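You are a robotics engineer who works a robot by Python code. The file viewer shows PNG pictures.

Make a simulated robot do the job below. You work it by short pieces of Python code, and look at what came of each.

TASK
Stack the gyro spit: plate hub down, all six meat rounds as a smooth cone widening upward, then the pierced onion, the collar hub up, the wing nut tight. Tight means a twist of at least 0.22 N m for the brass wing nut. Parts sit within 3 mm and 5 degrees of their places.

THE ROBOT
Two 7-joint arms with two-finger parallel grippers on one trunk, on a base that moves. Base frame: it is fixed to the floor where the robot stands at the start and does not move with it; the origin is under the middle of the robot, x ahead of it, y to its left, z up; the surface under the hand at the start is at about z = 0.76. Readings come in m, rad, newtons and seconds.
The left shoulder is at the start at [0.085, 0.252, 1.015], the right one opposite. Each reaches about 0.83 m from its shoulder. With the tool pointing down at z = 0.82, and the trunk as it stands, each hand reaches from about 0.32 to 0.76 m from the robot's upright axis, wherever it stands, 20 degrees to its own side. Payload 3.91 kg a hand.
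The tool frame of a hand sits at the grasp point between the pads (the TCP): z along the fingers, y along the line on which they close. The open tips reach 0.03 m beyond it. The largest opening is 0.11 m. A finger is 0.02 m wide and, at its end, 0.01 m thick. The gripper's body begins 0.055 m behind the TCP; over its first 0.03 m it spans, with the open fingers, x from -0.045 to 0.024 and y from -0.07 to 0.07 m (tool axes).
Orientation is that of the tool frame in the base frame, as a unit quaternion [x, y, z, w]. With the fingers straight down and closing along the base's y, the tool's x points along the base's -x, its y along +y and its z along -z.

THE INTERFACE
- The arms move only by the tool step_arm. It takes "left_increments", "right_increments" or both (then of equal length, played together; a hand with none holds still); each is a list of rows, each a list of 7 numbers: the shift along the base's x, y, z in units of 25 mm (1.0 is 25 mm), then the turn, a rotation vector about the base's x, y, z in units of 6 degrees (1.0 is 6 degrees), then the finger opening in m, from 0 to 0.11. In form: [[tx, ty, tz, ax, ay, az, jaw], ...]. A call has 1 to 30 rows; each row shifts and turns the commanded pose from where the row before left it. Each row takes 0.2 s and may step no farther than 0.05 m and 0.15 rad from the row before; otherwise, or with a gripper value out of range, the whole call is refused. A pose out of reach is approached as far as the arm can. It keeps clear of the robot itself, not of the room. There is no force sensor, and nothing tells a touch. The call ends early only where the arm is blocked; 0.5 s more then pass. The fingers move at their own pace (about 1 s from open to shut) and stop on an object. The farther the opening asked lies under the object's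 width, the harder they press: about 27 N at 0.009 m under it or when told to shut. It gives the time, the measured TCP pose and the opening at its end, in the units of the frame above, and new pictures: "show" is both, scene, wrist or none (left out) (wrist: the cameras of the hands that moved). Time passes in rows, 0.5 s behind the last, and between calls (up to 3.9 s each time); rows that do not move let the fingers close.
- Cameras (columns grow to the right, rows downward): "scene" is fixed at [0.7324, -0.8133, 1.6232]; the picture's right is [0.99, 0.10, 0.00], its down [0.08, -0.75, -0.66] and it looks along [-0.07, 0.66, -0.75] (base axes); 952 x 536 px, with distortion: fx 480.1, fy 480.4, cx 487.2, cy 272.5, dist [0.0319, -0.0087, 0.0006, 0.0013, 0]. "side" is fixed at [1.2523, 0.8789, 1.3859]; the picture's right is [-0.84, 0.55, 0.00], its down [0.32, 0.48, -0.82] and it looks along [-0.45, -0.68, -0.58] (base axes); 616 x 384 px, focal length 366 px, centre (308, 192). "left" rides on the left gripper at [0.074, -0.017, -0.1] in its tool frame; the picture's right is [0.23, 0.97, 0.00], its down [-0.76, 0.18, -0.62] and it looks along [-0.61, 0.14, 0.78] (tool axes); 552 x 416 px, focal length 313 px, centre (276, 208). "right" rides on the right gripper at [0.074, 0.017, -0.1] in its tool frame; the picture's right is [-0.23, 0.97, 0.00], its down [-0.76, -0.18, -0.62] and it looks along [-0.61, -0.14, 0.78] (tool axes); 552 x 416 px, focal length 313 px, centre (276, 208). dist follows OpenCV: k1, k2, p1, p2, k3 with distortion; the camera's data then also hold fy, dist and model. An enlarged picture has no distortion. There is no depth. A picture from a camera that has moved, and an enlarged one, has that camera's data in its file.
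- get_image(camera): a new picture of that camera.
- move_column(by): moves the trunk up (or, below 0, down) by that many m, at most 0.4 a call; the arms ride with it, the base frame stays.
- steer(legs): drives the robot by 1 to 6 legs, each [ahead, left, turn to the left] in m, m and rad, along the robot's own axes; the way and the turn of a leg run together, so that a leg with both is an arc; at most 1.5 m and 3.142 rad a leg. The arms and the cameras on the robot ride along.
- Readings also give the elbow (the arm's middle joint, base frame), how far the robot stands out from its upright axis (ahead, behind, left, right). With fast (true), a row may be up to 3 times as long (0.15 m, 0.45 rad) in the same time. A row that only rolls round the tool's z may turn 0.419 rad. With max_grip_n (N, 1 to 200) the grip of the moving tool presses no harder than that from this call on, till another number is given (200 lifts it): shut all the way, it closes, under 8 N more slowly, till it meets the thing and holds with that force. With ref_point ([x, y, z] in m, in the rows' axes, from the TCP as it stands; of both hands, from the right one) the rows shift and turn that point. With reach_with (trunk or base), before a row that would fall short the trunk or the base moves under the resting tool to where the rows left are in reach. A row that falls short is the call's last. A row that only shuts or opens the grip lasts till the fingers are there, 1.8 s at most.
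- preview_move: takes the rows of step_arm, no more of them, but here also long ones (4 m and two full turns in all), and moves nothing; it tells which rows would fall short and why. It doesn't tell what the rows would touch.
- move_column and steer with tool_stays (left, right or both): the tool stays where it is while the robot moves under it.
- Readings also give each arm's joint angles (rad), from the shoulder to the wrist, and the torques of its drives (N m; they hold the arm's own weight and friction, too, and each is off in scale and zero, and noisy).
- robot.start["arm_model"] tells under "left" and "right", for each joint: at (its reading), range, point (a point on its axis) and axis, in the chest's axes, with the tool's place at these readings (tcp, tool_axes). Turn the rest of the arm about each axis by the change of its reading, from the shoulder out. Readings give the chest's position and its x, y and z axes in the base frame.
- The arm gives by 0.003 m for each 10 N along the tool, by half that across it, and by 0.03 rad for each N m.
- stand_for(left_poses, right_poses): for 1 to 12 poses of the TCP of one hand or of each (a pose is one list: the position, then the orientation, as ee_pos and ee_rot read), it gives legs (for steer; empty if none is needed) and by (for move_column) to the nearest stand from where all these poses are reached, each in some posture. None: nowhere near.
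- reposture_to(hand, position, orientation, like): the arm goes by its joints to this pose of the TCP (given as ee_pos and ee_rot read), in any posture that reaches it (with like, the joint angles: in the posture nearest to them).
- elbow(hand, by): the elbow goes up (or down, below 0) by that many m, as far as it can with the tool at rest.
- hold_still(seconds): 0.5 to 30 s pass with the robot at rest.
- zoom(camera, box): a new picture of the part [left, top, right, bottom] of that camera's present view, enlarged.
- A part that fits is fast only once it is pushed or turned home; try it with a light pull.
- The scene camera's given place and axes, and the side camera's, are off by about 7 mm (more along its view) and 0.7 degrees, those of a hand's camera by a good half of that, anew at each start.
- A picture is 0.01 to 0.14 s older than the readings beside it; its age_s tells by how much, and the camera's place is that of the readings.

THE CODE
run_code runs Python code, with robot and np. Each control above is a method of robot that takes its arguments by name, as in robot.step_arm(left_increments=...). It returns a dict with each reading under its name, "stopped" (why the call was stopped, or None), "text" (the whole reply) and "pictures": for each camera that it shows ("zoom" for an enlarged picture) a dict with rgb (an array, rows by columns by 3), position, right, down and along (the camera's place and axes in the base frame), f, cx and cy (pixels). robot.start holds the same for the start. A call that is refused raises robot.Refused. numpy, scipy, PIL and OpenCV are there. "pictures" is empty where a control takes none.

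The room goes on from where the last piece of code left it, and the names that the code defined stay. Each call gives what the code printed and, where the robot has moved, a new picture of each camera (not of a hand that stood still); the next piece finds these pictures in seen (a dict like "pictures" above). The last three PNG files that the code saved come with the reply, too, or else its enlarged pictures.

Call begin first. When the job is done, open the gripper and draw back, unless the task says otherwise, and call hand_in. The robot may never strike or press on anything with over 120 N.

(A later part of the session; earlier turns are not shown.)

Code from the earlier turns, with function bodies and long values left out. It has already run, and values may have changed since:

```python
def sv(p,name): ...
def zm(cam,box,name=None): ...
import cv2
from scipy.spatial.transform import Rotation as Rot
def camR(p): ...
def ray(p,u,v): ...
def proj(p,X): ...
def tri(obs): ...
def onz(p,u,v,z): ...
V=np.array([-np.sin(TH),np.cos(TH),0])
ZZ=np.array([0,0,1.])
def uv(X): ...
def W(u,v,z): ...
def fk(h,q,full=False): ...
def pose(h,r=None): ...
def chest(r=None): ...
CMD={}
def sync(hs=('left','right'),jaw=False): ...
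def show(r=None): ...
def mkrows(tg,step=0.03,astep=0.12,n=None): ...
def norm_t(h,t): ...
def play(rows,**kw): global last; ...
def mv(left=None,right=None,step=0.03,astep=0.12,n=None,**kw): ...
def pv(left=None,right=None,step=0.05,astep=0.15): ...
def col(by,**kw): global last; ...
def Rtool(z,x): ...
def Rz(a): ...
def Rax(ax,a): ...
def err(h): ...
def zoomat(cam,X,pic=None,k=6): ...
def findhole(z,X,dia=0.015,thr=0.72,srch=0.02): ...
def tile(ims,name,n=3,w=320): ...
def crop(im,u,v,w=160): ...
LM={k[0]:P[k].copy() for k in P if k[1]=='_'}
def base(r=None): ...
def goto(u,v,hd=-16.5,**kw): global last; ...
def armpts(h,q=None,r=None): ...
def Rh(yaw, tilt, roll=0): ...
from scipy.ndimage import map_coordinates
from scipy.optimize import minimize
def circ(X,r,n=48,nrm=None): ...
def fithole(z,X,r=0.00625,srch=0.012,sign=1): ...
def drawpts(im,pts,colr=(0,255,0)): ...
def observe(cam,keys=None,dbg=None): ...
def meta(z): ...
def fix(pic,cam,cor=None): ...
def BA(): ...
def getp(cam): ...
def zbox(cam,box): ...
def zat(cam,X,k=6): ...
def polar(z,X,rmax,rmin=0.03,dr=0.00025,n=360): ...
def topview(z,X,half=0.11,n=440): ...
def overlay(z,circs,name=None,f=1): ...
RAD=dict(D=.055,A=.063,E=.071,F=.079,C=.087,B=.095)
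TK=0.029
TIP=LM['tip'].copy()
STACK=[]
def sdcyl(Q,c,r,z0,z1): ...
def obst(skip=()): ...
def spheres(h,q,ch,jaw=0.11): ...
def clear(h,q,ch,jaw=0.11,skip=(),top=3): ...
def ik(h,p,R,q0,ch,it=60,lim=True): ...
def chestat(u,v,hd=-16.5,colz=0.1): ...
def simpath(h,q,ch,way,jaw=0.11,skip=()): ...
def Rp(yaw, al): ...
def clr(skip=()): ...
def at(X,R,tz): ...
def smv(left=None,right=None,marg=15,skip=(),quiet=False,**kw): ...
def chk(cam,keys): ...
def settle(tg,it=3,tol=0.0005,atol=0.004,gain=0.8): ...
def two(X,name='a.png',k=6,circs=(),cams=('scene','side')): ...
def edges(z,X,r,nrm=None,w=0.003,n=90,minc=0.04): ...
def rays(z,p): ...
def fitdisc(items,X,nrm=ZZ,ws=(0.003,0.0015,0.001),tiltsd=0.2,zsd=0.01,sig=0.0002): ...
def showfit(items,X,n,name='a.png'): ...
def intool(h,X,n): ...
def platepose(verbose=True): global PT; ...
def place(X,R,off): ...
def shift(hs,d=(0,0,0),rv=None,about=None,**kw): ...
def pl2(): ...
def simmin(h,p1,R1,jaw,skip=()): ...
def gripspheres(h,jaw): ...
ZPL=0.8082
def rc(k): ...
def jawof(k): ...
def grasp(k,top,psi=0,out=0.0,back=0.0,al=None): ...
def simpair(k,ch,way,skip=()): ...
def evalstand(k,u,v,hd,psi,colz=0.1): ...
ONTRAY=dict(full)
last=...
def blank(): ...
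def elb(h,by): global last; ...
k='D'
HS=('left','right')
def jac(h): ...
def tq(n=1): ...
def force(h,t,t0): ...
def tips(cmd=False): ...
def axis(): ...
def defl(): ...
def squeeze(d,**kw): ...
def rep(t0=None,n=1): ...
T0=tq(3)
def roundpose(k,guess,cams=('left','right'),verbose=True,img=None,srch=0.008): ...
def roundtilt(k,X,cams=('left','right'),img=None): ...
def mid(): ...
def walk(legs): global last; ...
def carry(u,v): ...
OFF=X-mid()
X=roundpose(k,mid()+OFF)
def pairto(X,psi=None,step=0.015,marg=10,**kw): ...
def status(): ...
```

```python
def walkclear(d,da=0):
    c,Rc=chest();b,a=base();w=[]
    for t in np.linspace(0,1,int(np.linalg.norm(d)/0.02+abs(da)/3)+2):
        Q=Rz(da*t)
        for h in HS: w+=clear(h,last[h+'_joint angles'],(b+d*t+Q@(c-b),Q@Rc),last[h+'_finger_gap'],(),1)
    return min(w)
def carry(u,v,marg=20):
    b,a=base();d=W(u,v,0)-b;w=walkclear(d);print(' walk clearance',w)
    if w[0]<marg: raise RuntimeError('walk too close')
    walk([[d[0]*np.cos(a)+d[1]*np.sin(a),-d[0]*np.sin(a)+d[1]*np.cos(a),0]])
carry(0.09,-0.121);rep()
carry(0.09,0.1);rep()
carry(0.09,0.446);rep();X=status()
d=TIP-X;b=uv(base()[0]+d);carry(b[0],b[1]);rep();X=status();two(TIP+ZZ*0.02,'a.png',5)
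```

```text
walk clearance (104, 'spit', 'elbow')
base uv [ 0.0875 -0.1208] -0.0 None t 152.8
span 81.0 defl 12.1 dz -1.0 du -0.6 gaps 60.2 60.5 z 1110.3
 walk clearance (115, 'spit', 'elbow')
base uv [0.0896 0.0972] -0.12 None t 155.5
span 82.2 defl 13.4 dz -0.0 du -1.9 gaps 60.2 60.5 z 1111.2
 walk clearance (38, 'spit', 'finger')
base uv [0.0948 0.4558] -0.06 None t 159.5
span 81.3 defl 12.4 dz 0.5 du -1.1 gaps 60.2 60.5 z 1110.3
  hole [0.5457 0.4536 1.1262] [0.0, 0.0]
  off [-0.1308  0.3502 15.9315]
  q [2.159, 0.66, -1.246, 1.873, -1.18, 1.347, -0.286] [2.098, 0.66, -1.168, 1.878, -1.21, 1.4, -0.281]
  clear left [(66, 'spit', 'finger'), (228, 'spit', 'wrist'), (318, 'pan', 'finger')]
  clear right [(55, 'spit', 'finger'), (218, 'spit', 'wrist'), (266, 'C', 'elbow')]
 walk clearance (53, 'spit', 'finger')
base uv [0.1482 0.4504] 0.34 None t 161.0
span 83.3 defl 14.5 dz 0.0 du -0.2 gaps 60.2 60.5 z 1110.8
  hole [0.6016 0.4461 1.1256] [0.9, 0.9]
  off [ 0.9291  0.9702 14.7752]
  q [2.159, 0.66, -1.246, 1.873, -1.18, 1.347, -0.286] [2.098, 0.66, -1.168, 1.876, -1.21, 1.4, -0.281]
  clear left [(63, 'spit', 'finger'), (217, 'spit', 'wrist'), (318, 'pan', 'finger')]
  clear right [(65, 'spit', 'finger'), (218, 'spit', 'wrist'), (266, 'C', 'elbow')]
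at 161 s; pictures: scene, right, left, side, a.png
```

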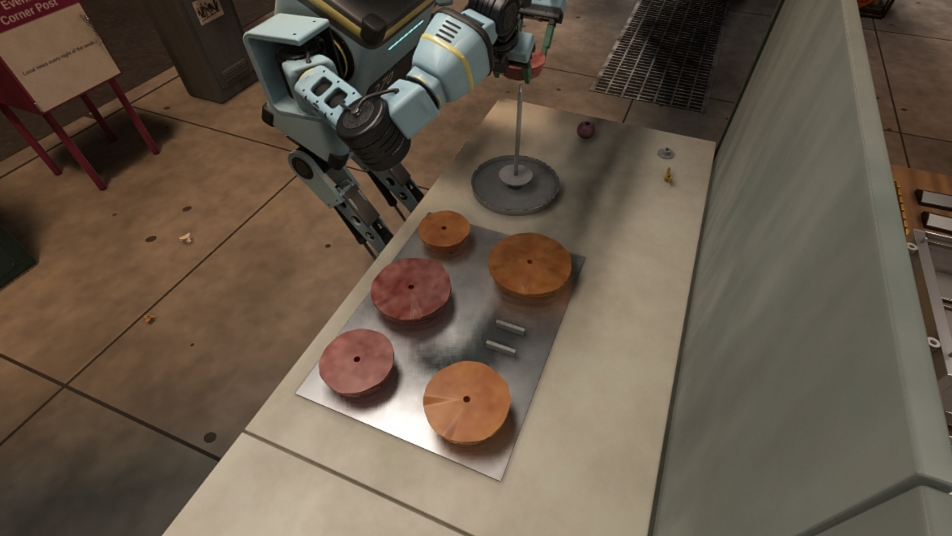

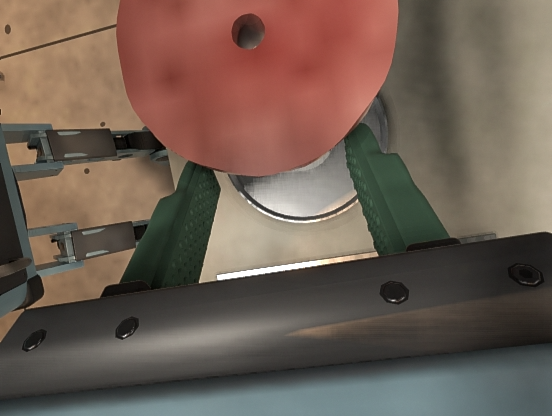

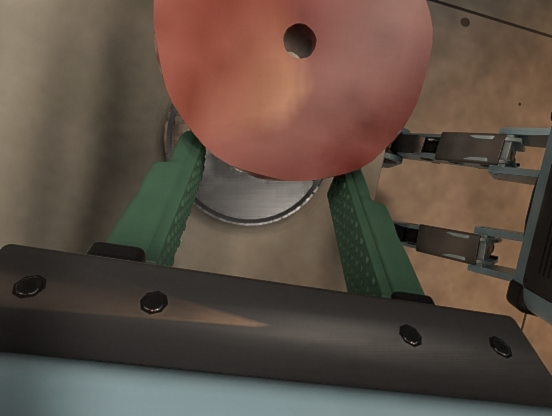

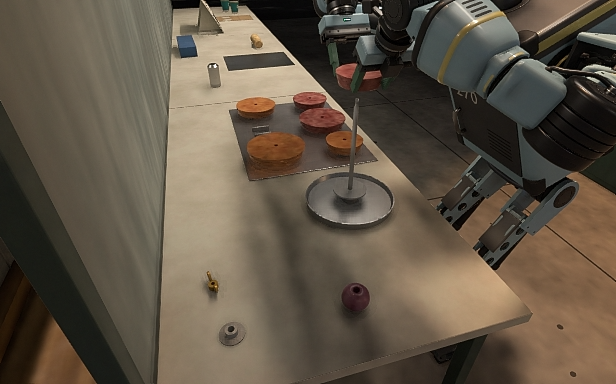

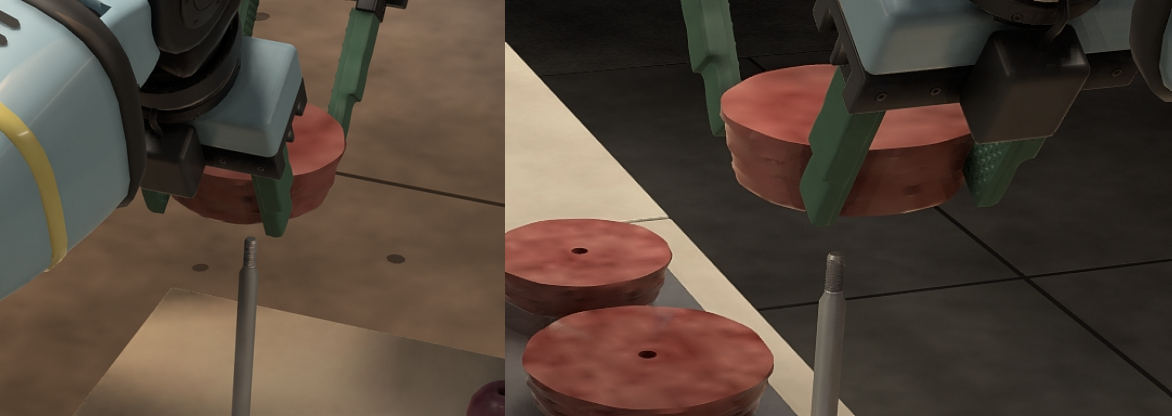

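```python
def cmid(): t=tips(True);return (t['left']+t['right'])/2
AIM=TIP+W(0.0006,0.0005,0)
def net(t0,n=2):
    t=tq(n);return force('left',t,t0)+force('right',t,t0)
def align(k,ztop,it=3):
    global OFF
    offs=[]
    for i in range(it):
        X=roundpose(k,mid()+OFF,verbose=False)
        if X is not None: offs.append(X-mid());OFF=np.mean(offs,0)
        d=np.r_[AIM[:2],ztop]-(mid()+OFF);print('  to go',(uv(d)*1000).round(1),'off',(uv(OFF)*1000).round(1))
        if i and np.linalg.norm(d[:2])<0.0007 and abs(d[2])<0.002: break
        shift(HS,d*(1 if i==0 else 0.7),step=0.005)
    X=roundpose(k,mid()+OFF);return X,roundtilt(k,X)[1]
X,n=align(k,TIP[2]+TK+0.006);roundtilt(k,X,('scene','side'),'b.png')
T1=tq(3);D1=mid()-cmid()
for dz in(0.006,0.004,0.005,0.006):
    shift(HS,-ZZ*dz,step=0.002);F=net(T1);dd=uv(mid()-cmid()-D1)*1000
    print('top-tip %.1f'%((mid()+OFF-TIP)[2]*1000),'F',F.round(1),'dev',dd.round(1),'defl %.1f'%defl())
    if F[2]<-4: print('pressing');break
roundpose(k,mid()+OFF,img='a.png')
```

```text
to go [  2.7   0.3 -25.3] off [ 0.9  1.  14.8]
  to go [-1.  -0.5 -1.2] off [ 0.9  1.  14.8]
  to go [-0.6  1.1 -0.6] off [ 1.1  0.8 16.2]
   no hole in right 0.69 1.0
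Traceback (most recent call last):
  File "code39", line 16, in <module>
    X,n=align(k,TIP[2]+TK+0.006);roundtilt(k,X,('scene','side'),'b.png')
        ~~~~~^^^^^^^^^^^^^^^^^^^
  File "code39", line 15, in align
    X=roundpose(k,mid()+OFF);return X,roundtilt(k,X)[1]
                                      ~~~~~~~~~^^^^^
  File "code35", line 18, in roundtilt
    X2,n,f=fitdisc(it,X,ws=(0.004,0.003,0.002),zsd=0.002)
           ~~~~~~~^^^^^^^^^^^^^^^^^^^^^^^^^^^^^^^^^^^^^^^
  File "code21", line 16, in fitdisc
    X0=X.copy();n0=np.array(nrm);x=np.zeros(5)
       ^^^^^^
AttributeError: 'NoneType' object has no attribute 'copy'
at 164 s; pictures: scene, right, left, side, 536_zoom.png, 539_zoom.png, 541_zoom.png
```

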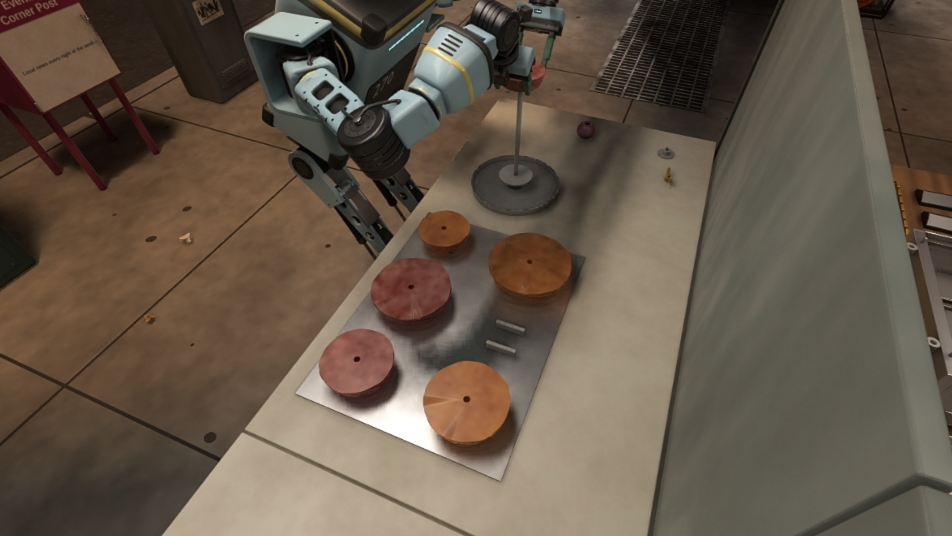

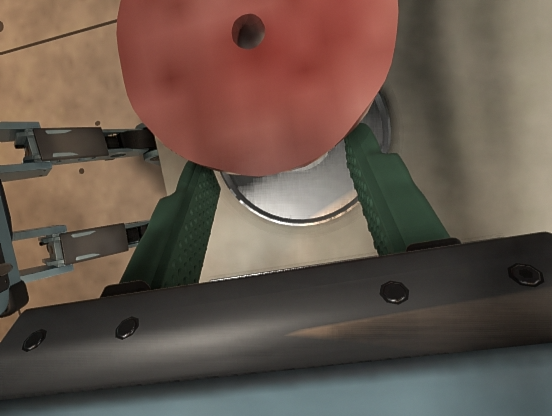

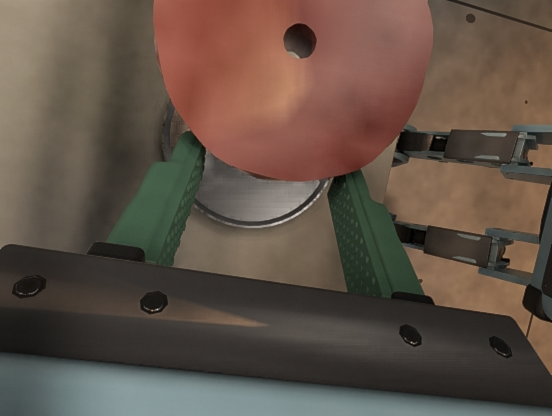

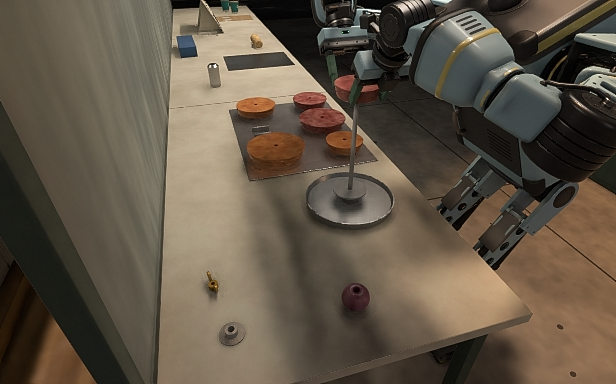

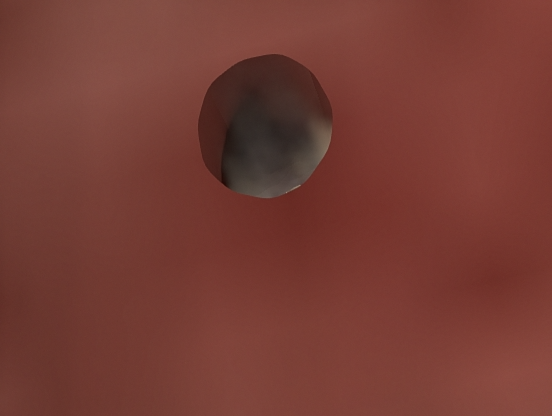

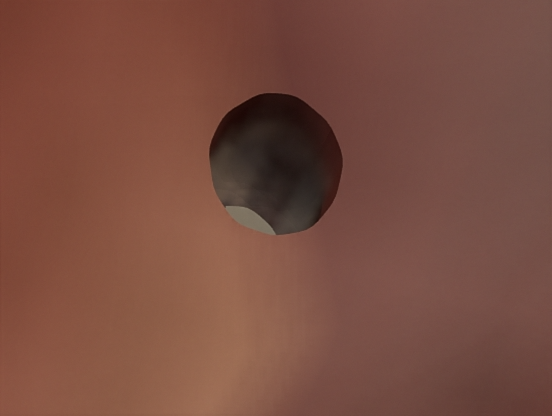

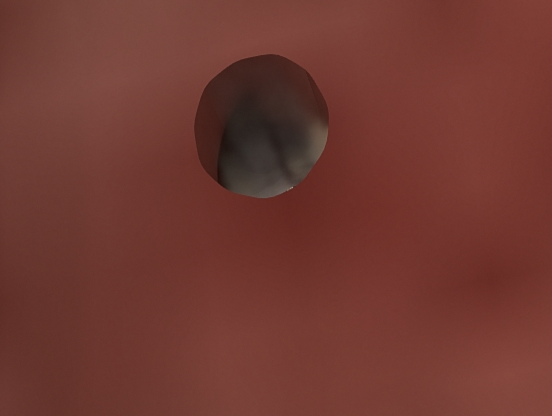

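```python
def fithole(z,X,r=0.00625,srch=0.012,sign=1):
    im=np.log(cv2.GaussianBlur(z['rgb'].astype(np.float32),(0,0),1.2)+10)
    c=proj(z,X);E=proj(z,circ(X,r))-c
    T=np.roll(E,-1,0)-np.roll(E,1,0);N=np.c_[T[:,1],-T[:,0]];N/=np.linalg.norm(N,axis=1)[:,None]
    s=z['f']/((X-z['position'])@z['along'])
    def sc_(d,k=1.,w=2,full=False):
        p=c+np.atleast_2d(d)[:,None,:]+k*E;a=p+w*N;b=p-w*N
        g=np.sqrt(sum((map_coordinates(im[...,i],[a[...,1]-.5,a[...,0]-.5],order=1,mode='nearest')-map_coordinates(im[...,i],[b[...,1]-.5,b[...,0]-.5],order=1,mode='nearest'))**2 for i in range(3)))
        return g if full else np.tanh(g/0.4).mean(1)
    st=max(1.5,srch*s/25);g=np.arange(-srch*s,srch*s,st);D=np.array(np.meshgrid(g,g)).reshape(2,-1).T
    d=D[np.argmax(sc_(D,1,1+st))]
    o=minimize(lambda x:-sc_(x[:2],x[2])[0],[*d,1],method='Nelder-Mead',options=dict(initial_simplex=np.array([*d,1])+np.vstack([np.zeros(3),np.diag([1.5,1.5,.04])]),xatol=0.01,fatol=1e-5))
    gg=sc_(o.x[:2],o.x[2],3,True)[0]
    return dict(uv=c+o.x[:2],k=o.x[2],score=-o.fun,frac=(gg>0.08).mean(),pts=c+o.x[:2]+o.x[2]*E,off=np.linalg.norm(o.x[:2])/s)
X=roundpose(k,mid()+OFF);roundtilt(k,X);roundtilt(k,X,('scene','side'),'b.png')
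T1=tq(3);D1=mid()-cmid()
def down(dz,st=0.002):
    shift(HS,-ZZ*dz,step=st);F=net(T1);dd=uv(mid()-cmid()-D1)*1000
    print('top %.4f'%((mid()+OFF)[2]),'xy',(uv(mid()+OFF-TIP)[:2]*1000).round(1),'F',F.round(1),'dev',dd.round(1),'defl %.1f'%defl());return F,dd
if np.linalg.norm((X-AIM)[:2])<0.002:
  for dz in(0.006,0.004,0.005,0.006):
    F,dd=down(dz)
    if F[2]<-4: print('pressing');break
roundpose(k,mid()+OFF,img='a.png')
```

```text
hole [0.6039 0.4473 1.1011] [0.6, 0.6]
  rim [0.6037 0.4472 1.101 ] n [-0.0048  0.0247  0.9997] 0.84
  rim [0.6024 0.4451 1.1018] n [0.0082 0.0133 0.9999] 0.75
top 1.0935 xy [-0.4  0.1] F [ 0.2 -1.7 -0.6] dev [-1.1 -0.2 -0.6] defl 13.4
top 1.0918 xy [0.1 1.1] F [-0.5  0.2 -0.2] dev [-0.7  0.9  1.7] defl 11.8
top 1.0850 xy [ 1.2 -0.2] F [-0.6 -1.4 -0.2] dev [ 0.4 -0.4 -0. ] defl 11.9
top 1.0796 xy [0.7 0.1] F [-1.4 -0.9  0.6] dev [-0.  -0.1  0.6] defl 13.3
  hole [0.6033 0.4458 1.0778] [0.1, 0.1]
at 169 s; pictures: scene, right, left, side, b.png, a.png
```

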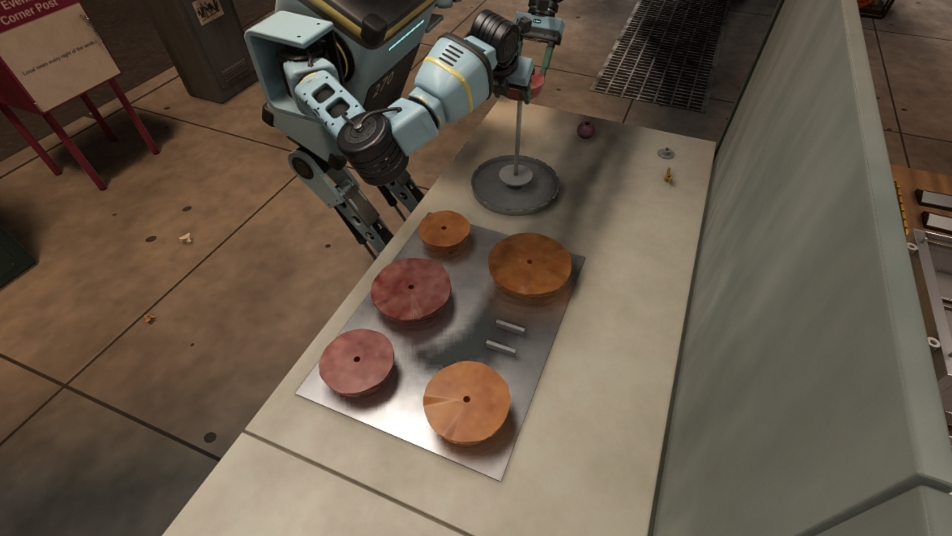

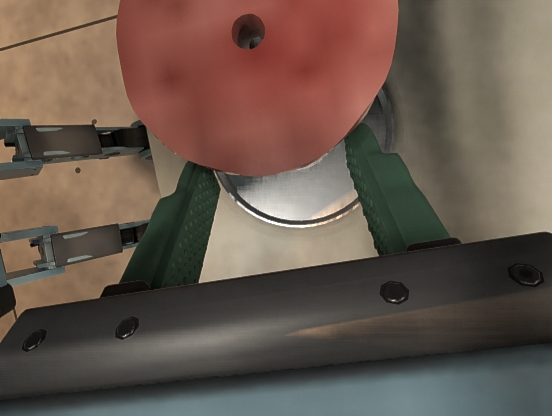

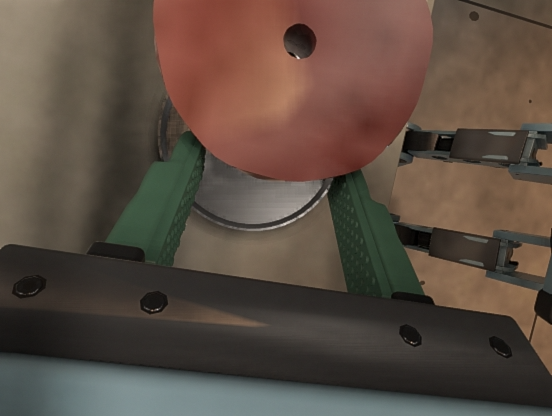

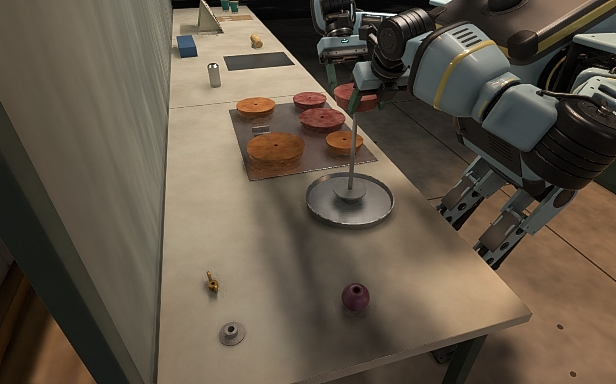

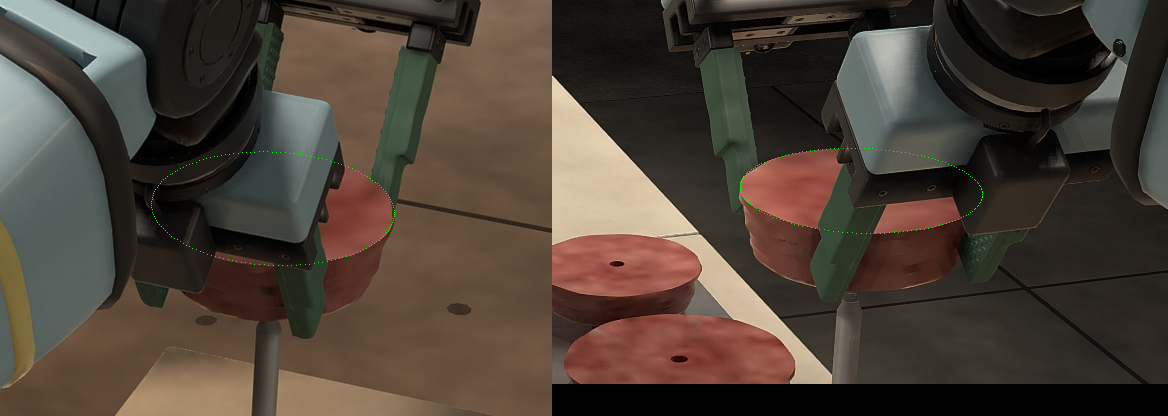

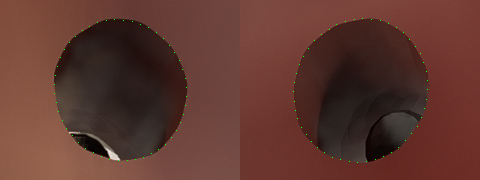

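```python
shift(HS,(0,0,0),np.cross(V*0.014+ZZ,ZZ),mid())
ztarget=ZPL+TK*(len(STACK)+1)
def slide(ztarget,first=(0.006,0.008,0.012,0.02)):
    global T1,D1
    i=0
    while (mid()+OFF)[2]>ztarget+0.0095:
        dz=min(first[i] if i<len(first) else 0.03,(mid()+OFF)[2]-ztarget-0.008)
        F,dd=down(dz,0.002 if i<2 else 0.005);i+=1
        if dd[2]>4 or defl()<7: print('resisting');return False
        if np.linalg.norm(dd[:2])>1.3: shift(HS,W(dd[0],dd[1],0)*0.0006)
        if i>=4: T1=tq(2)
    return True
slide(ztarget);print(last['left_joint angles'],last['right_joint angles']);clr();two(mid(),'a.png',5)
```

```text
top 1.0735 xy [0.7 0.2] F [-1.  -0.1  0.4] dev [-0.1  0.   0.4] defl 13.3
top 1.0659 xy [1. 1.] F [-4.6 -4.1 -1. ] dev [0.2 0.8 0.8] defl 12.7
top 1.0544 xy [1.2 2.8] F [-5.3 -4.5 -0.7] dev [0.4 2.6 1.4] defl 13.0
top 1.0342 xy [1.2 1.2] F [-5.4 -0.8 -0.2] dev [ 0.2 -0.6  1.1] defl 12.3
top 1.0028 xy [1.4 1.3] F [-2.  -1.   1.5] dev [ 0.4 -0.4 -0.3] defl 12.1
top 0.9735 xy [1.6 2.3] F [-0.9  0.7  0.8] dev [0.6 0.6 0.4] defl 13.6
top 0.9431 xy [1.2 2.3] F [-3.2 -0.3 -0.2] dev [0.2 0.5 0.1] defl 10.5
top 0.9129 xy [1.1 1.7] F [-1.6  1.   0.1] dev [ 0.1 -0.  -0.2] defl 11.9
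top 0.8827 xy [1.2 1.2] F [-0.7 -0.8  0.5] dev [ 0.2 -0.6 -0.4] defl 12.7
top 0.8526 xy [1.  1.8] F [-3.6 -0.9  0. ] dev [ 0.   0.1 -0.5] defl 12.0
top 0.8466 xy [0.8 2. ] F [ 0.6  0.2 -1.1] dev [-0.2  0.2  0.9] defl 12.7
[1.682, 0.703, -1.511, 1.902, -1.641, 0.955, -0.452] [1.607, 0.714, -1.433, 1.908, -1.663, 0.977, -0.475]
  clear left [(30, 'spit', 'cam'), (38, 'pan', 'finger'), (63, 'table', 'finger')]
  clear right [(31, 'spit', 'cam'), (36, 'pan', 'finger'), (61, 'table', 'finger')]
at 191 s; pictures: scene, right, left, side, a.png
```

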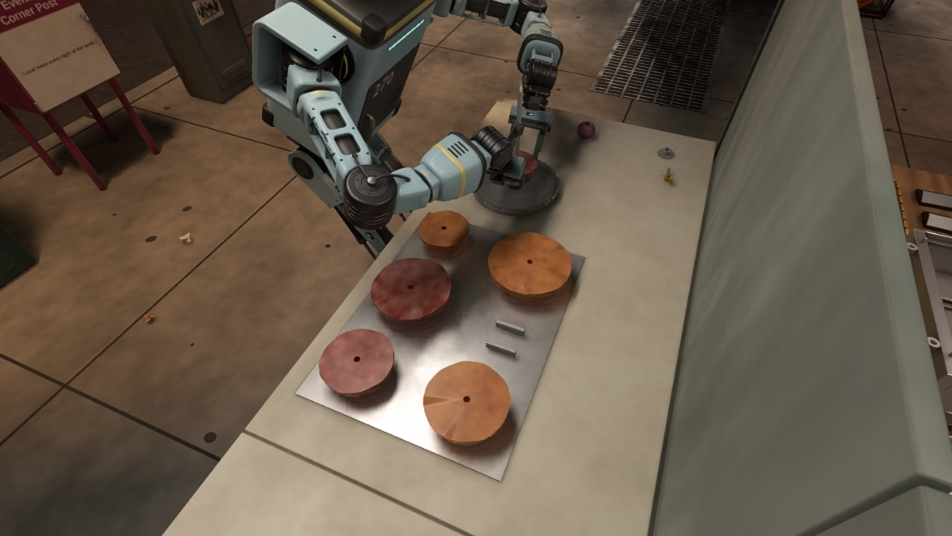

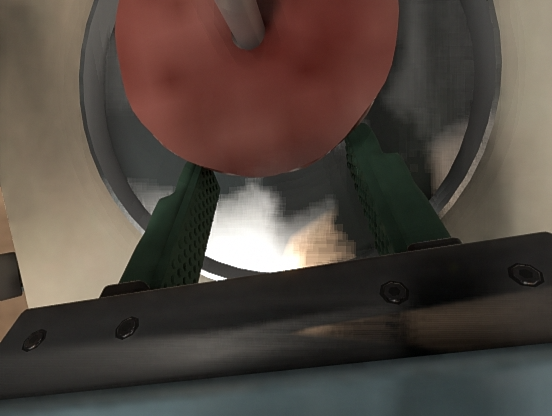

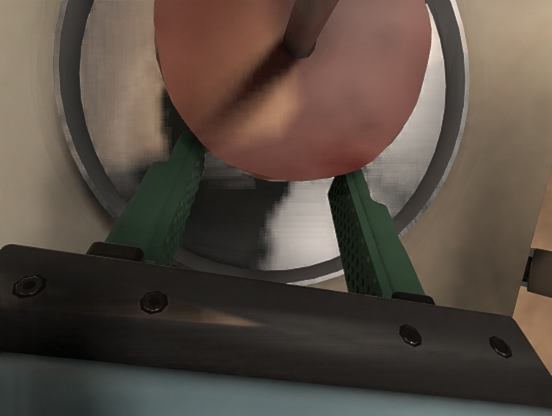

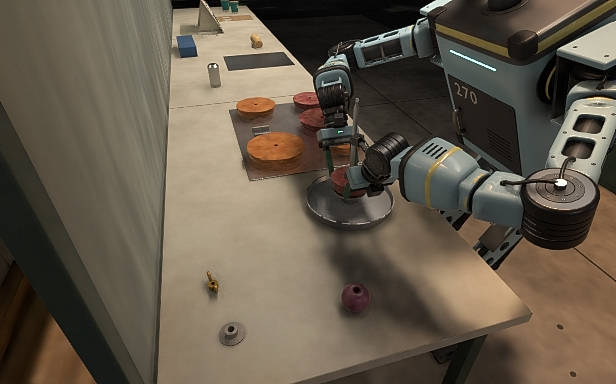

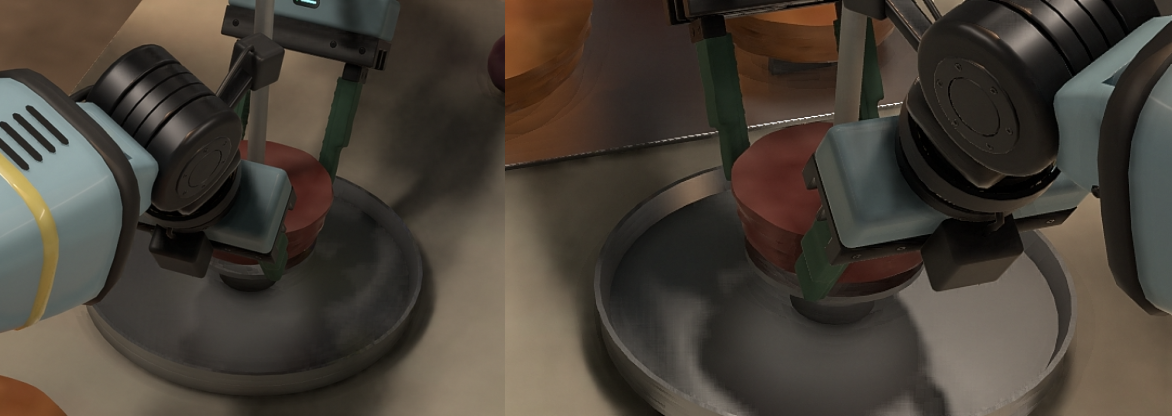

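```python
def seat(wt):
    global T1,D1
    T1=tq(2);D1=mid()-cmid()
    for i in range(9):
        F,dd=down(0.002 if i else 0.004)
        if F[2]<-(wt+0.5): return True
    return False
def release(k):
    d=defl()/2000
    squeeze(-d*0.6,n=2);squeeze(-d*0.4-0.004,n=2);squeeze(-0.012,n=2)
    STACK.append(k)
    e=axis();smv(left=(CMD['left'][0]+e*0.02+ZZ*0.05,),right=(CMD['right'][0]-e*0.02+ZZ*0.05,),step=0.015,marg=3,quiet=True)
def stacktop(k,z,img='a.png',cams=('left','right')):
    X=np.r_[TIP[:2],z];zs=[getp(c) if c in HS else zat(c,X,4) for c in cams];it=[(z_,RAD[k],0) for z_ in zs]
    X2,n,f=fitdisc(it,X,ws=(0.004,0.003,0.002),zsd=0.01);print('  top',uv(X2),'n',uv(n),round(f,2));showfit(it,X2,n,img);return X2
if seat(2.5):
    release(k)
    e=axis();smv(left=(CMD['left'][0]+e*0.03+ZZ*0.12,),right=(CMD['right'][0]-e*0.03+ZZ*0.12,),quiet=True)
    stacktop(k,ztarget,cams=('scene','side'))
```

```text
top 0.8418 xy [1.2 2.2] F [ 0.7 -0.9  1.5] dev [ 0.3  0.2 -0.8] defl 12.9
top 0.8384 xy [0.8 1.5] F [ 2.2 -0.7 -0.3] dev [-0.  -0.5 -2.1] defl 11.7
top 0.8382 xy [1.4 2.4] F [ 0.7 -1.1 -0.9] dev [ 0.6  0.4 -0.4] defl 12.8
top 0.8377 xy [1.5 2.5] F [ 0.3  0.1 -4.8] dev [0.7 0.5 1.1] defl 12.5
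  top [0.6028 0.4462 0.8379] n [-0.0023 -0.0011  1.    ] 0.91
at 199 s; pictures: scene, right, left, side, a.png
```

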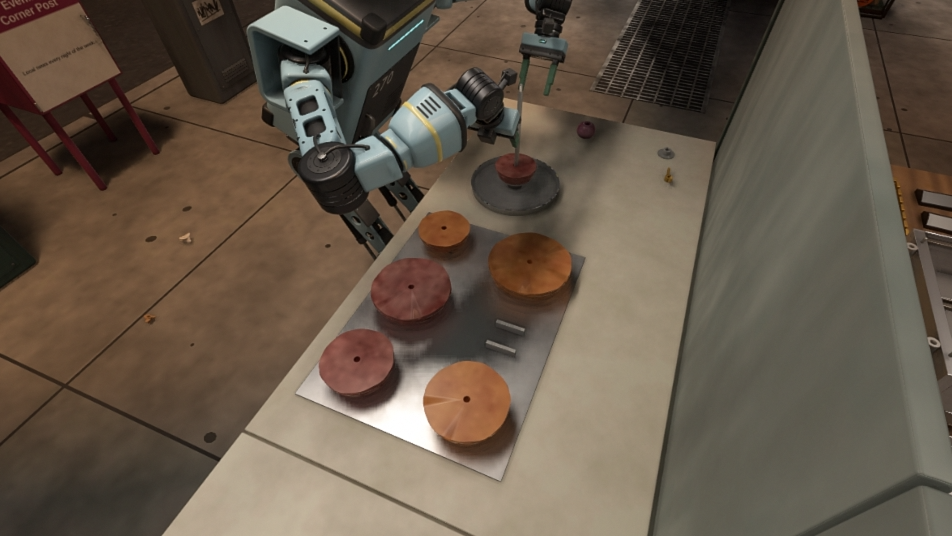

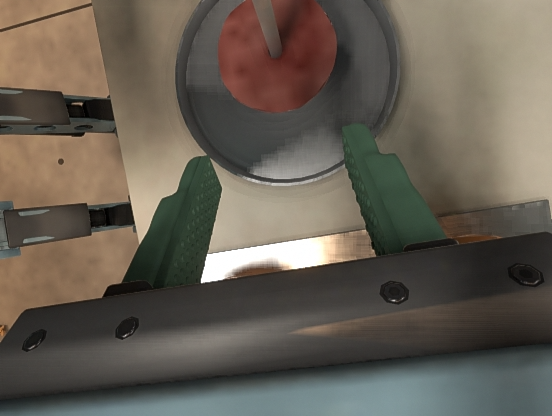

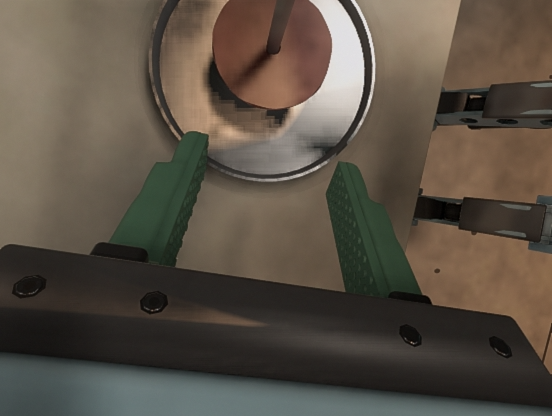

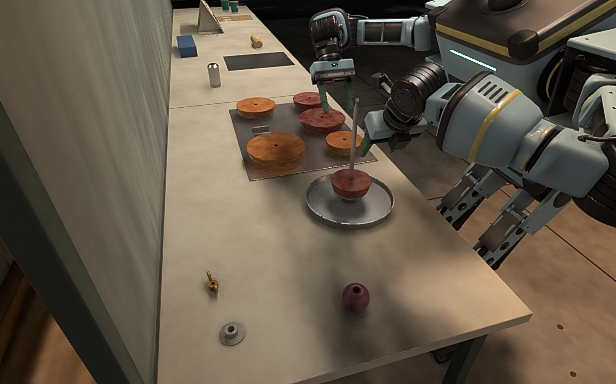

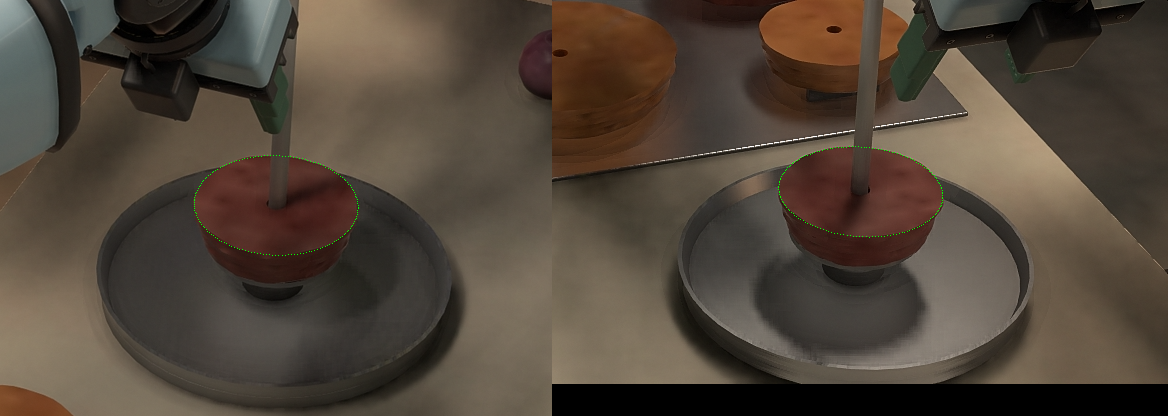

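```python
TK=0.030
def spread(dout,dz,**kw):
    e=axis();smv(left=(CMD['left'][0]+e*dout+ZZ*dz,),right=(CMD['right'][0]-e*dout+ZZ*dz,),quiet=True,**kw)
def empty_to(k,u,v,back=0.06):
    b=uv(base()[0])
    smv(**grasp(k,np.r_[TIP[:2],1.125],out=0.04),quiet=True)
    carry(back,b[1]);carry(back,v)
    if abs(u-back)>0.005: carry(u,v)
def hover(k,psi=0):
    smv(**grasp(k,LM[k]+ZZ*0.08,psi,out=0.016,back=0.03),skip=(k,),step=0.02)
    X=roundpose(k,LM[k]);print('  moved',uv(X-LM[k])*1000 if X is not None else None);return X
k='A';psi=12
empty_to(k,0.05,0.03,0.05)
smv(**grasp(k,W(0.5,0.1,1.0),psi,out=0.016,back=0.03),skip=(k,),step=0.025)
X=hover(k,psi)
simpair(k,chest(),[grasp(k,LM[k]+ZZ*0.05,psi,out=0.012),grasp(k,LM[k],psi,out=0.012)],skip=(k,));blank()
```

```text
walk clearance (89, 'spit', 'finger')
base uv [0.0476 0.4512] 0.11 None t 202.4
 walk clearance (57, 'spit', 'finger')
base uv [0.0494 0.0339] 0.4 None t 206.6
left [0.4804 0.2004 1.0255] [ 1.4 -3.2 -2.5] [ -0.5  -3.8 -13.7] [1.955, 1.073, -1.314, 2.182, -1.337, 1.154, -0.29] [(156, 'spit', 'fore'), (162, 'spit', 'body'), (224, 'C', 'finger')]
right [ 0.5212 -0.0057  1.0264] [-1.4 -2.4 -1.6] [ 3.6  2.4 -9.7] [1.908, 0.581, -1.255, 1.791, -1.292, 1.316, -0.583] [(186, 'C', 'finger'), (229, 'B', 'finger'), (233, 'E', 'elbow')]
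left [0.4952 0.2772 0.9171] [ 0.9 -3.2 -2.9] [ -0.   -1.6 -15.8] [1.761, 1.236, -1.44, 2.068, -1.353, 0.988, -0.67] [(79, 'spit', 'wrist'), (88, 'spit', 'body'), (114, 'sD', 'body')]
right [0.5374 0.068  0.9195] [-1.5 -5.7 -0.5] [  1.9   4.3 -10.6] [1.772, 0.379, -1.389, 1.618, -1.471, 1.148, -0.623] [(79, 'C', 'finger'), (115, 'B', 'finger'), (132, 'table', 'finger')]
  hole [0.5151 0.1771 0.8104] [0.4, 0.4]
  moved [-0.208   0.1609 -1.5961]
   left [0.498 0.259 0.815] err 0.0 [ 1.68  1.13 -1.65  1.96 -1.48  0.75 -0.69] [(28, 'table', 'finger'), (54, 'pan', 'body'), (56, 'sD', 'body'), (77, 'pan', 'finger')]
   right [0.533 0.095 0.815] err 0.0 [ 1.74  0.29 -1.64  1.47 -1.45  0.89 -0.74] [(7, 'C', 'finger'), (28, 'table', 'finger'), (74, 'B', 'finger'), (99, 'C', 'wrist')]
at 210 s; pictures: scene, right, left, side, a.png
```

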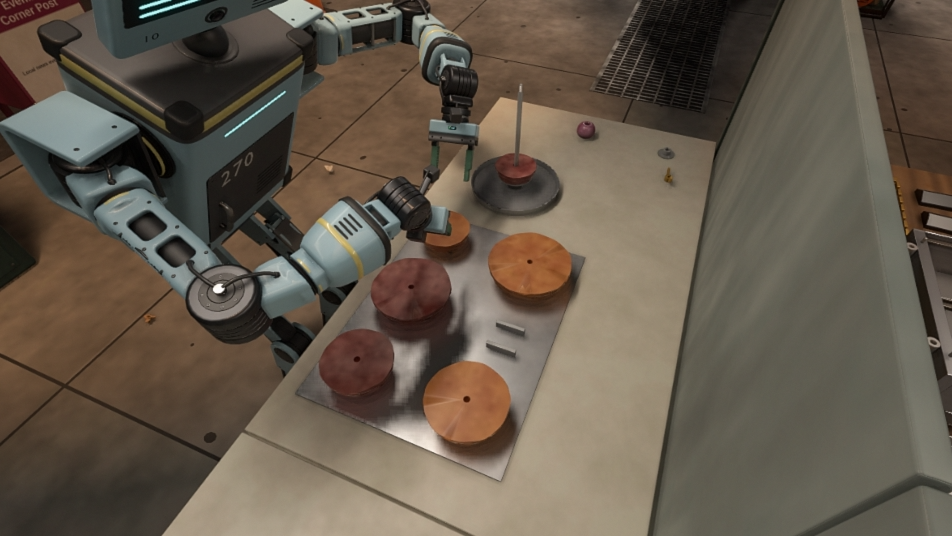

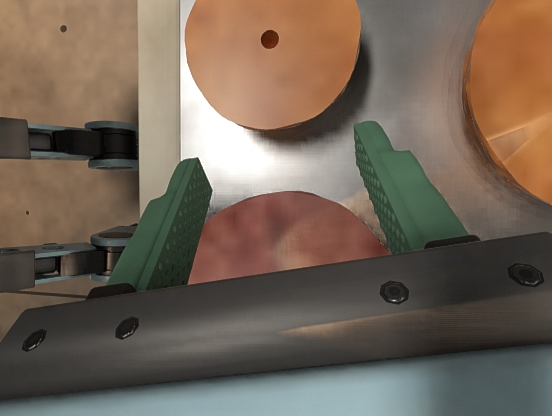

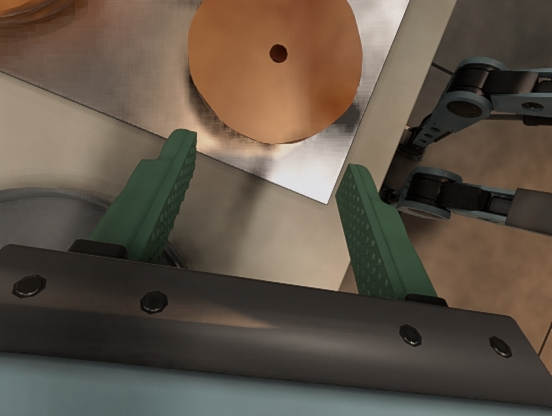

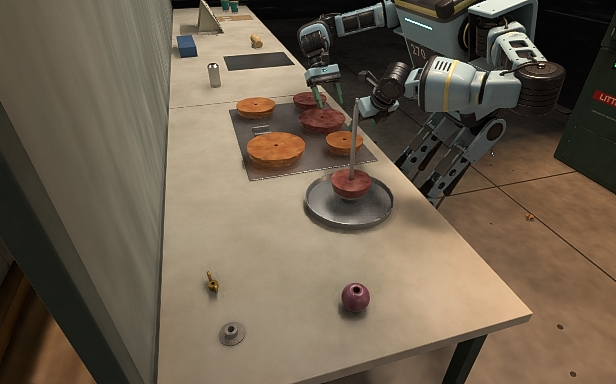

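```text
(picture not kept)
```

```python
def resync(hs=HS):
    E={h:[] for h in hs}
    for d in (W(.004,.004,.004),W(-.004,-.004,-.004),W(.004,-.004,.004),W(-.004,.004,-.004)):
        shift(hs,d)
        for h in hs:
            p,R=pose(h);E[h].append(np.r_[p-CMD[h][0],Rot.from_matrix(R@CMD[h][1].T).as_rotvec()])
    for h in hs:
        e=np.mean(E[h],0);CMD[h][0]=CMD[h][0]+e[:3];CMD[h][1]=Rot.from_rotvec(e[3:]).as_matrix()@CMD[h][1]
WT={k:2.5*((RAD[k]-0.004)/0.051)**2 for k in RAD}
def pick(k,psi,F):
    global T0,OFF
    C=LM[k]+W(0.0005,0,-0.001)
    smv(**grasp(k,C+ZZ*0.035,psi,out=0.014),skip=(k,),step=0.015,marg=10,quiet=True)
    smv(**grasp(k,C,psi,out=0.012),skip=(k,),step=0.008,marg=2)
    mv(**grasp(k,C,psi,out=0.005),step=0.003)
    T0=tq(3);rep(T0)
    for i in range(12):
        squeeze(0.002);t=tq(2);f=(abs(force('left',t,T0)[:2]@uv(axis())[:2])+abs(force('right',t,T0)[:2]@uv(axis())[:2]))/2
        if f>F-1.5: break
    rep(T0,2);print('  model span %.1f'%(2000*np.sqrt(rc(k)**2-(jawof(k)/2)**2)))
    X=roundpose(k,LM[k]);OFF=X-mid();print('  off',uv(OFF)*1000);roundtilt(k,X)
    shift(HS,ZZ*0.007,step=0.002);rep(T0,2)
    X=roundpose(k,mid()+OFF);print('  off',uv(X-mid())*1000);roundtilt(k,X,img='a.png');OFF=(OFF+X-mid())/2
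resync();pick(k,psi,14)
```

```text
left [0.4967 0.2586 0.8141] [-1.7 -0.1 -0.3] [0.1 0.8 1.2] [1.564, 1.127, -1.508, 1.963, -1.524, 0.796, -0.686] [(27, 'table', 'finger'), (53, 'pan', 'body'), (56, 'sD', 'body')]
right [0.5347 0.0934 0.8151] [ 1.  -1.6  0.7] [ 5.6 -6.  -1.9] [1.613, 0.288, -1.466, 1.468, -1.581, 1.016, -0.735] [(7, 'C', 'finger'), (28, 'table', 'finger'), (73, 'B', 'finger')]
span 104.2 defl -0.9 dz -0.9 du -2.8 gaps 68.6 69.2 z 795.6 FL [-0.   0.3 -0.2] FR [ 0.1 -0.2  0. ]
span 94.6 defl 13.5 dz 0.8 du -3.6 gaps 69.3 69.7 z 794.0 FL [  4.8 -14.6  -1.1] FR [-1.8 14.2 -0.2]
  model span 95.1
  hole [0.5171 0.1778 0.8107] [1.1, 1.1]
  off [ 0.0636  0.8221 16.681 ]
  rim [0.5183 0.1783 0.8134] n [-0.0027  0.0401  0.9992] 0.78
span 95.0 defl 13.9 dz -0.6 du -2.9 gaps 69.3 69.8 z 799.4 FL [  4.7 -13.9   0.9] FR [-3.4 13.2  2.3]
  hole [0.5175 0.1769 0.8165] [0.5, 0.5]
  off [ 0.6969  1.244  17.0583]
  rim [0.5179 0.177  0.8169] n [ 0.0018 -0.0005  1.    ] 0.75
at 224 s; pictures: scene, right, left, side, a.png
```

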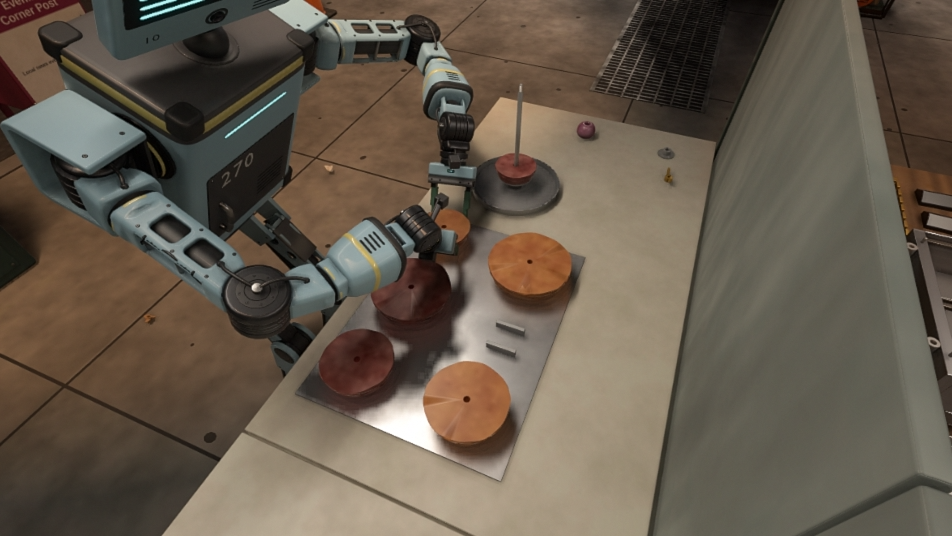

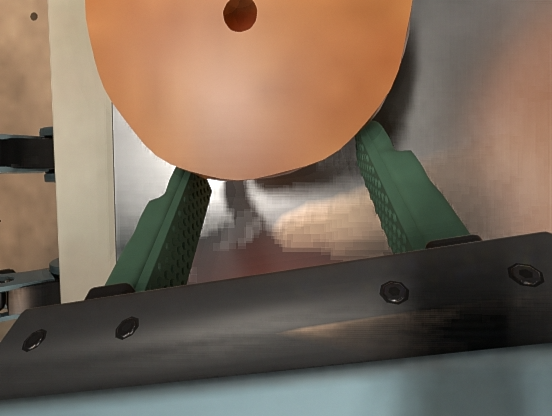

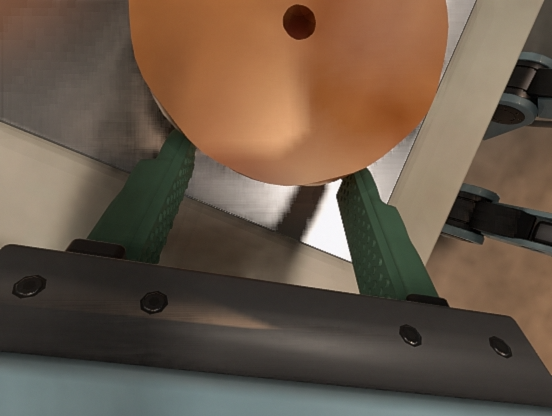

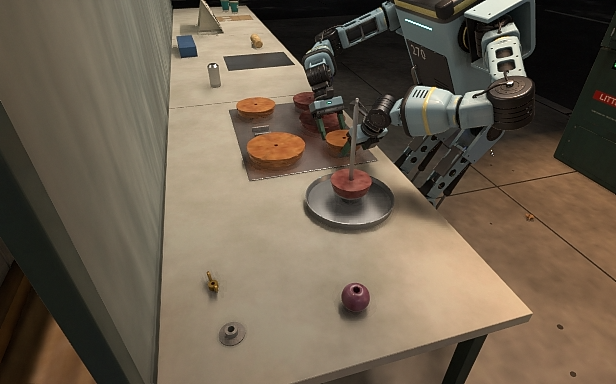

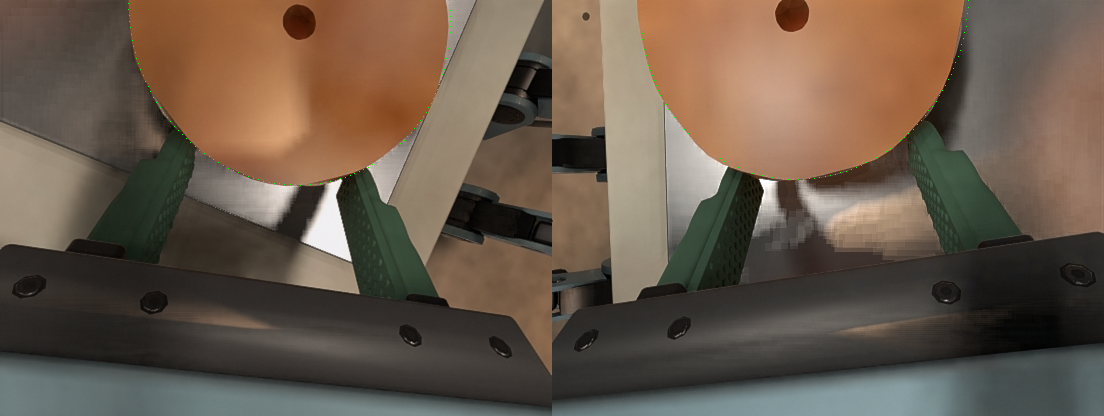

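```python
def centre(k,verbose=False):
    g=mid()+OFF
    if k in 'DA':
        X=roundpose(k,g,verbose=verbose)
        if X is not None: return X
    zs=[getp(c) for c in HS];X,n,f=fitdisc([(z,RAD[k],0) for z in zs],g,ws=(0.004,0.003,0.002),zsd=0.0003,tiltsd=0.004)
    if verbose: print('  rimc',uv(X),uv(n),round(f,2))
    return X
def status():
    X=centre(k,True);print('  off',uv(X-mid())*1000,'q',last['left_joint angles'],last['right_joint angles']);return X
def align(k,ztop,it=4):
    global OFF
    offs=[OFF.copy()]
    for i in range(it):
        X=centre(k);offs.append(X-mid());OFF=np.mean(offs,0)
        d=np.r_[AIM[:2],ztop]-(mid()+OFF);print('  to go',(uv(d)*1000).round(1),'off',(uv(OFF)*1000).round(1))
        if i>1 and np.linalg.norm(d[:2])<0.0009 and abs(d[2])<0.002: break
        shift(HS,d*(1 if i==0 else 0.6),step=0.005)
    X=centre(k,True);roundtilt(k,X);roundtilt(k,X,('scene','side'),'a.png');return X
def tospit(k,psi=0):
    ONTRAY.pop(k,None);b=uv(base()[0])
    pairto(mid()+OFF+ZZ*0.05,step=0.008,marg=2)
    g=W(b[0]+0.455,b[1],1.125);c=mid()+OFF
    pairto(np.r_[(c[:2]+g[:2])/2,0.98],psi=-psi/2);pairto(g,psi=-psi/2);status()
    if b[0]>0.07: carry(0.06,b[1])
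    carry(0.06,0.446);rep();X=status()
    b=uv(base()[0]+TIP-X);carry(b[0],b[1]);rep()
    return align(k,TIP[2]+TK+0.006)
AIM=TIP+W(0.0003,0.0008,0)
X=tospit(k,psi)
```

```text
span 94.8 defl 13.7 dz 1.0 du -2.9 gaps 69.3 69.9 z 850.6
span 95.1 defl 14.0 dz -0.3 du -1.9 gaps 69.3 70.5 z 963.7
span 93.7 defl 12.6 dz -2.0 du -3.9 gaps 69.4 70.6 z 1106.8
  hole [0.5037 0.0342 1.1231] [1.2, 1.2]
  off [ 1.1323  0.7967 16.3441] q [2.155, 0.695, -1.269, 1.899, -1.175, 1.33, -0.302] [2.077, 0.672, -1.169, 1.89, -1.223, 1.389, -0.29]
 walk clearance (54, 'spit', 'finger')
base uv [0.0635 0.4472] -0.34 None t 246.0
span 94.6 defl 13.6 dz 0.3 du -4.1 gaps 69.4 70.6 z 1107.8
  hole [0.5181 0.4457 1.1224] [0.6, 0.6]
  off [ 1.307   2.1748 14.6262] q [2.155, 0.693, -1.267, 1.897, -1.175, 1.33, -0.3] [2.077, 0.672, -1.169, 1.888, -1.223, 1.391, -0.291]
 walk clearance (56, 'spit', 'finger')
base uv [0.1506 0.4472] -0.46 None t 250.1
span 94.6 defl 13.5 dz -0.2 du -3.1 gaps 69.4 70.6 z 1108.1
  to go [ -0.3   1.1 -22.8] off [ 0.7  1.2 16. ]
  to go [0.4 0.3 1.2] off [ 0.6  0.9 15.7]
  to go [0.  0.5 0.8] off [ 0.7  0.7 15.6]
  hole [0.6043 0.4455 1.1001] [0.8, 0.8]
  rim [0.6053 0.4455 1.1045] n [ 0.0079 -0.0226  0.9997] 0.63
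  rim [0.6029 0.4459 1.1021] n [-0.024   0.0156  0.9996] 0.6
at 252 s; pictures: scene, right, left, side, a.png
```

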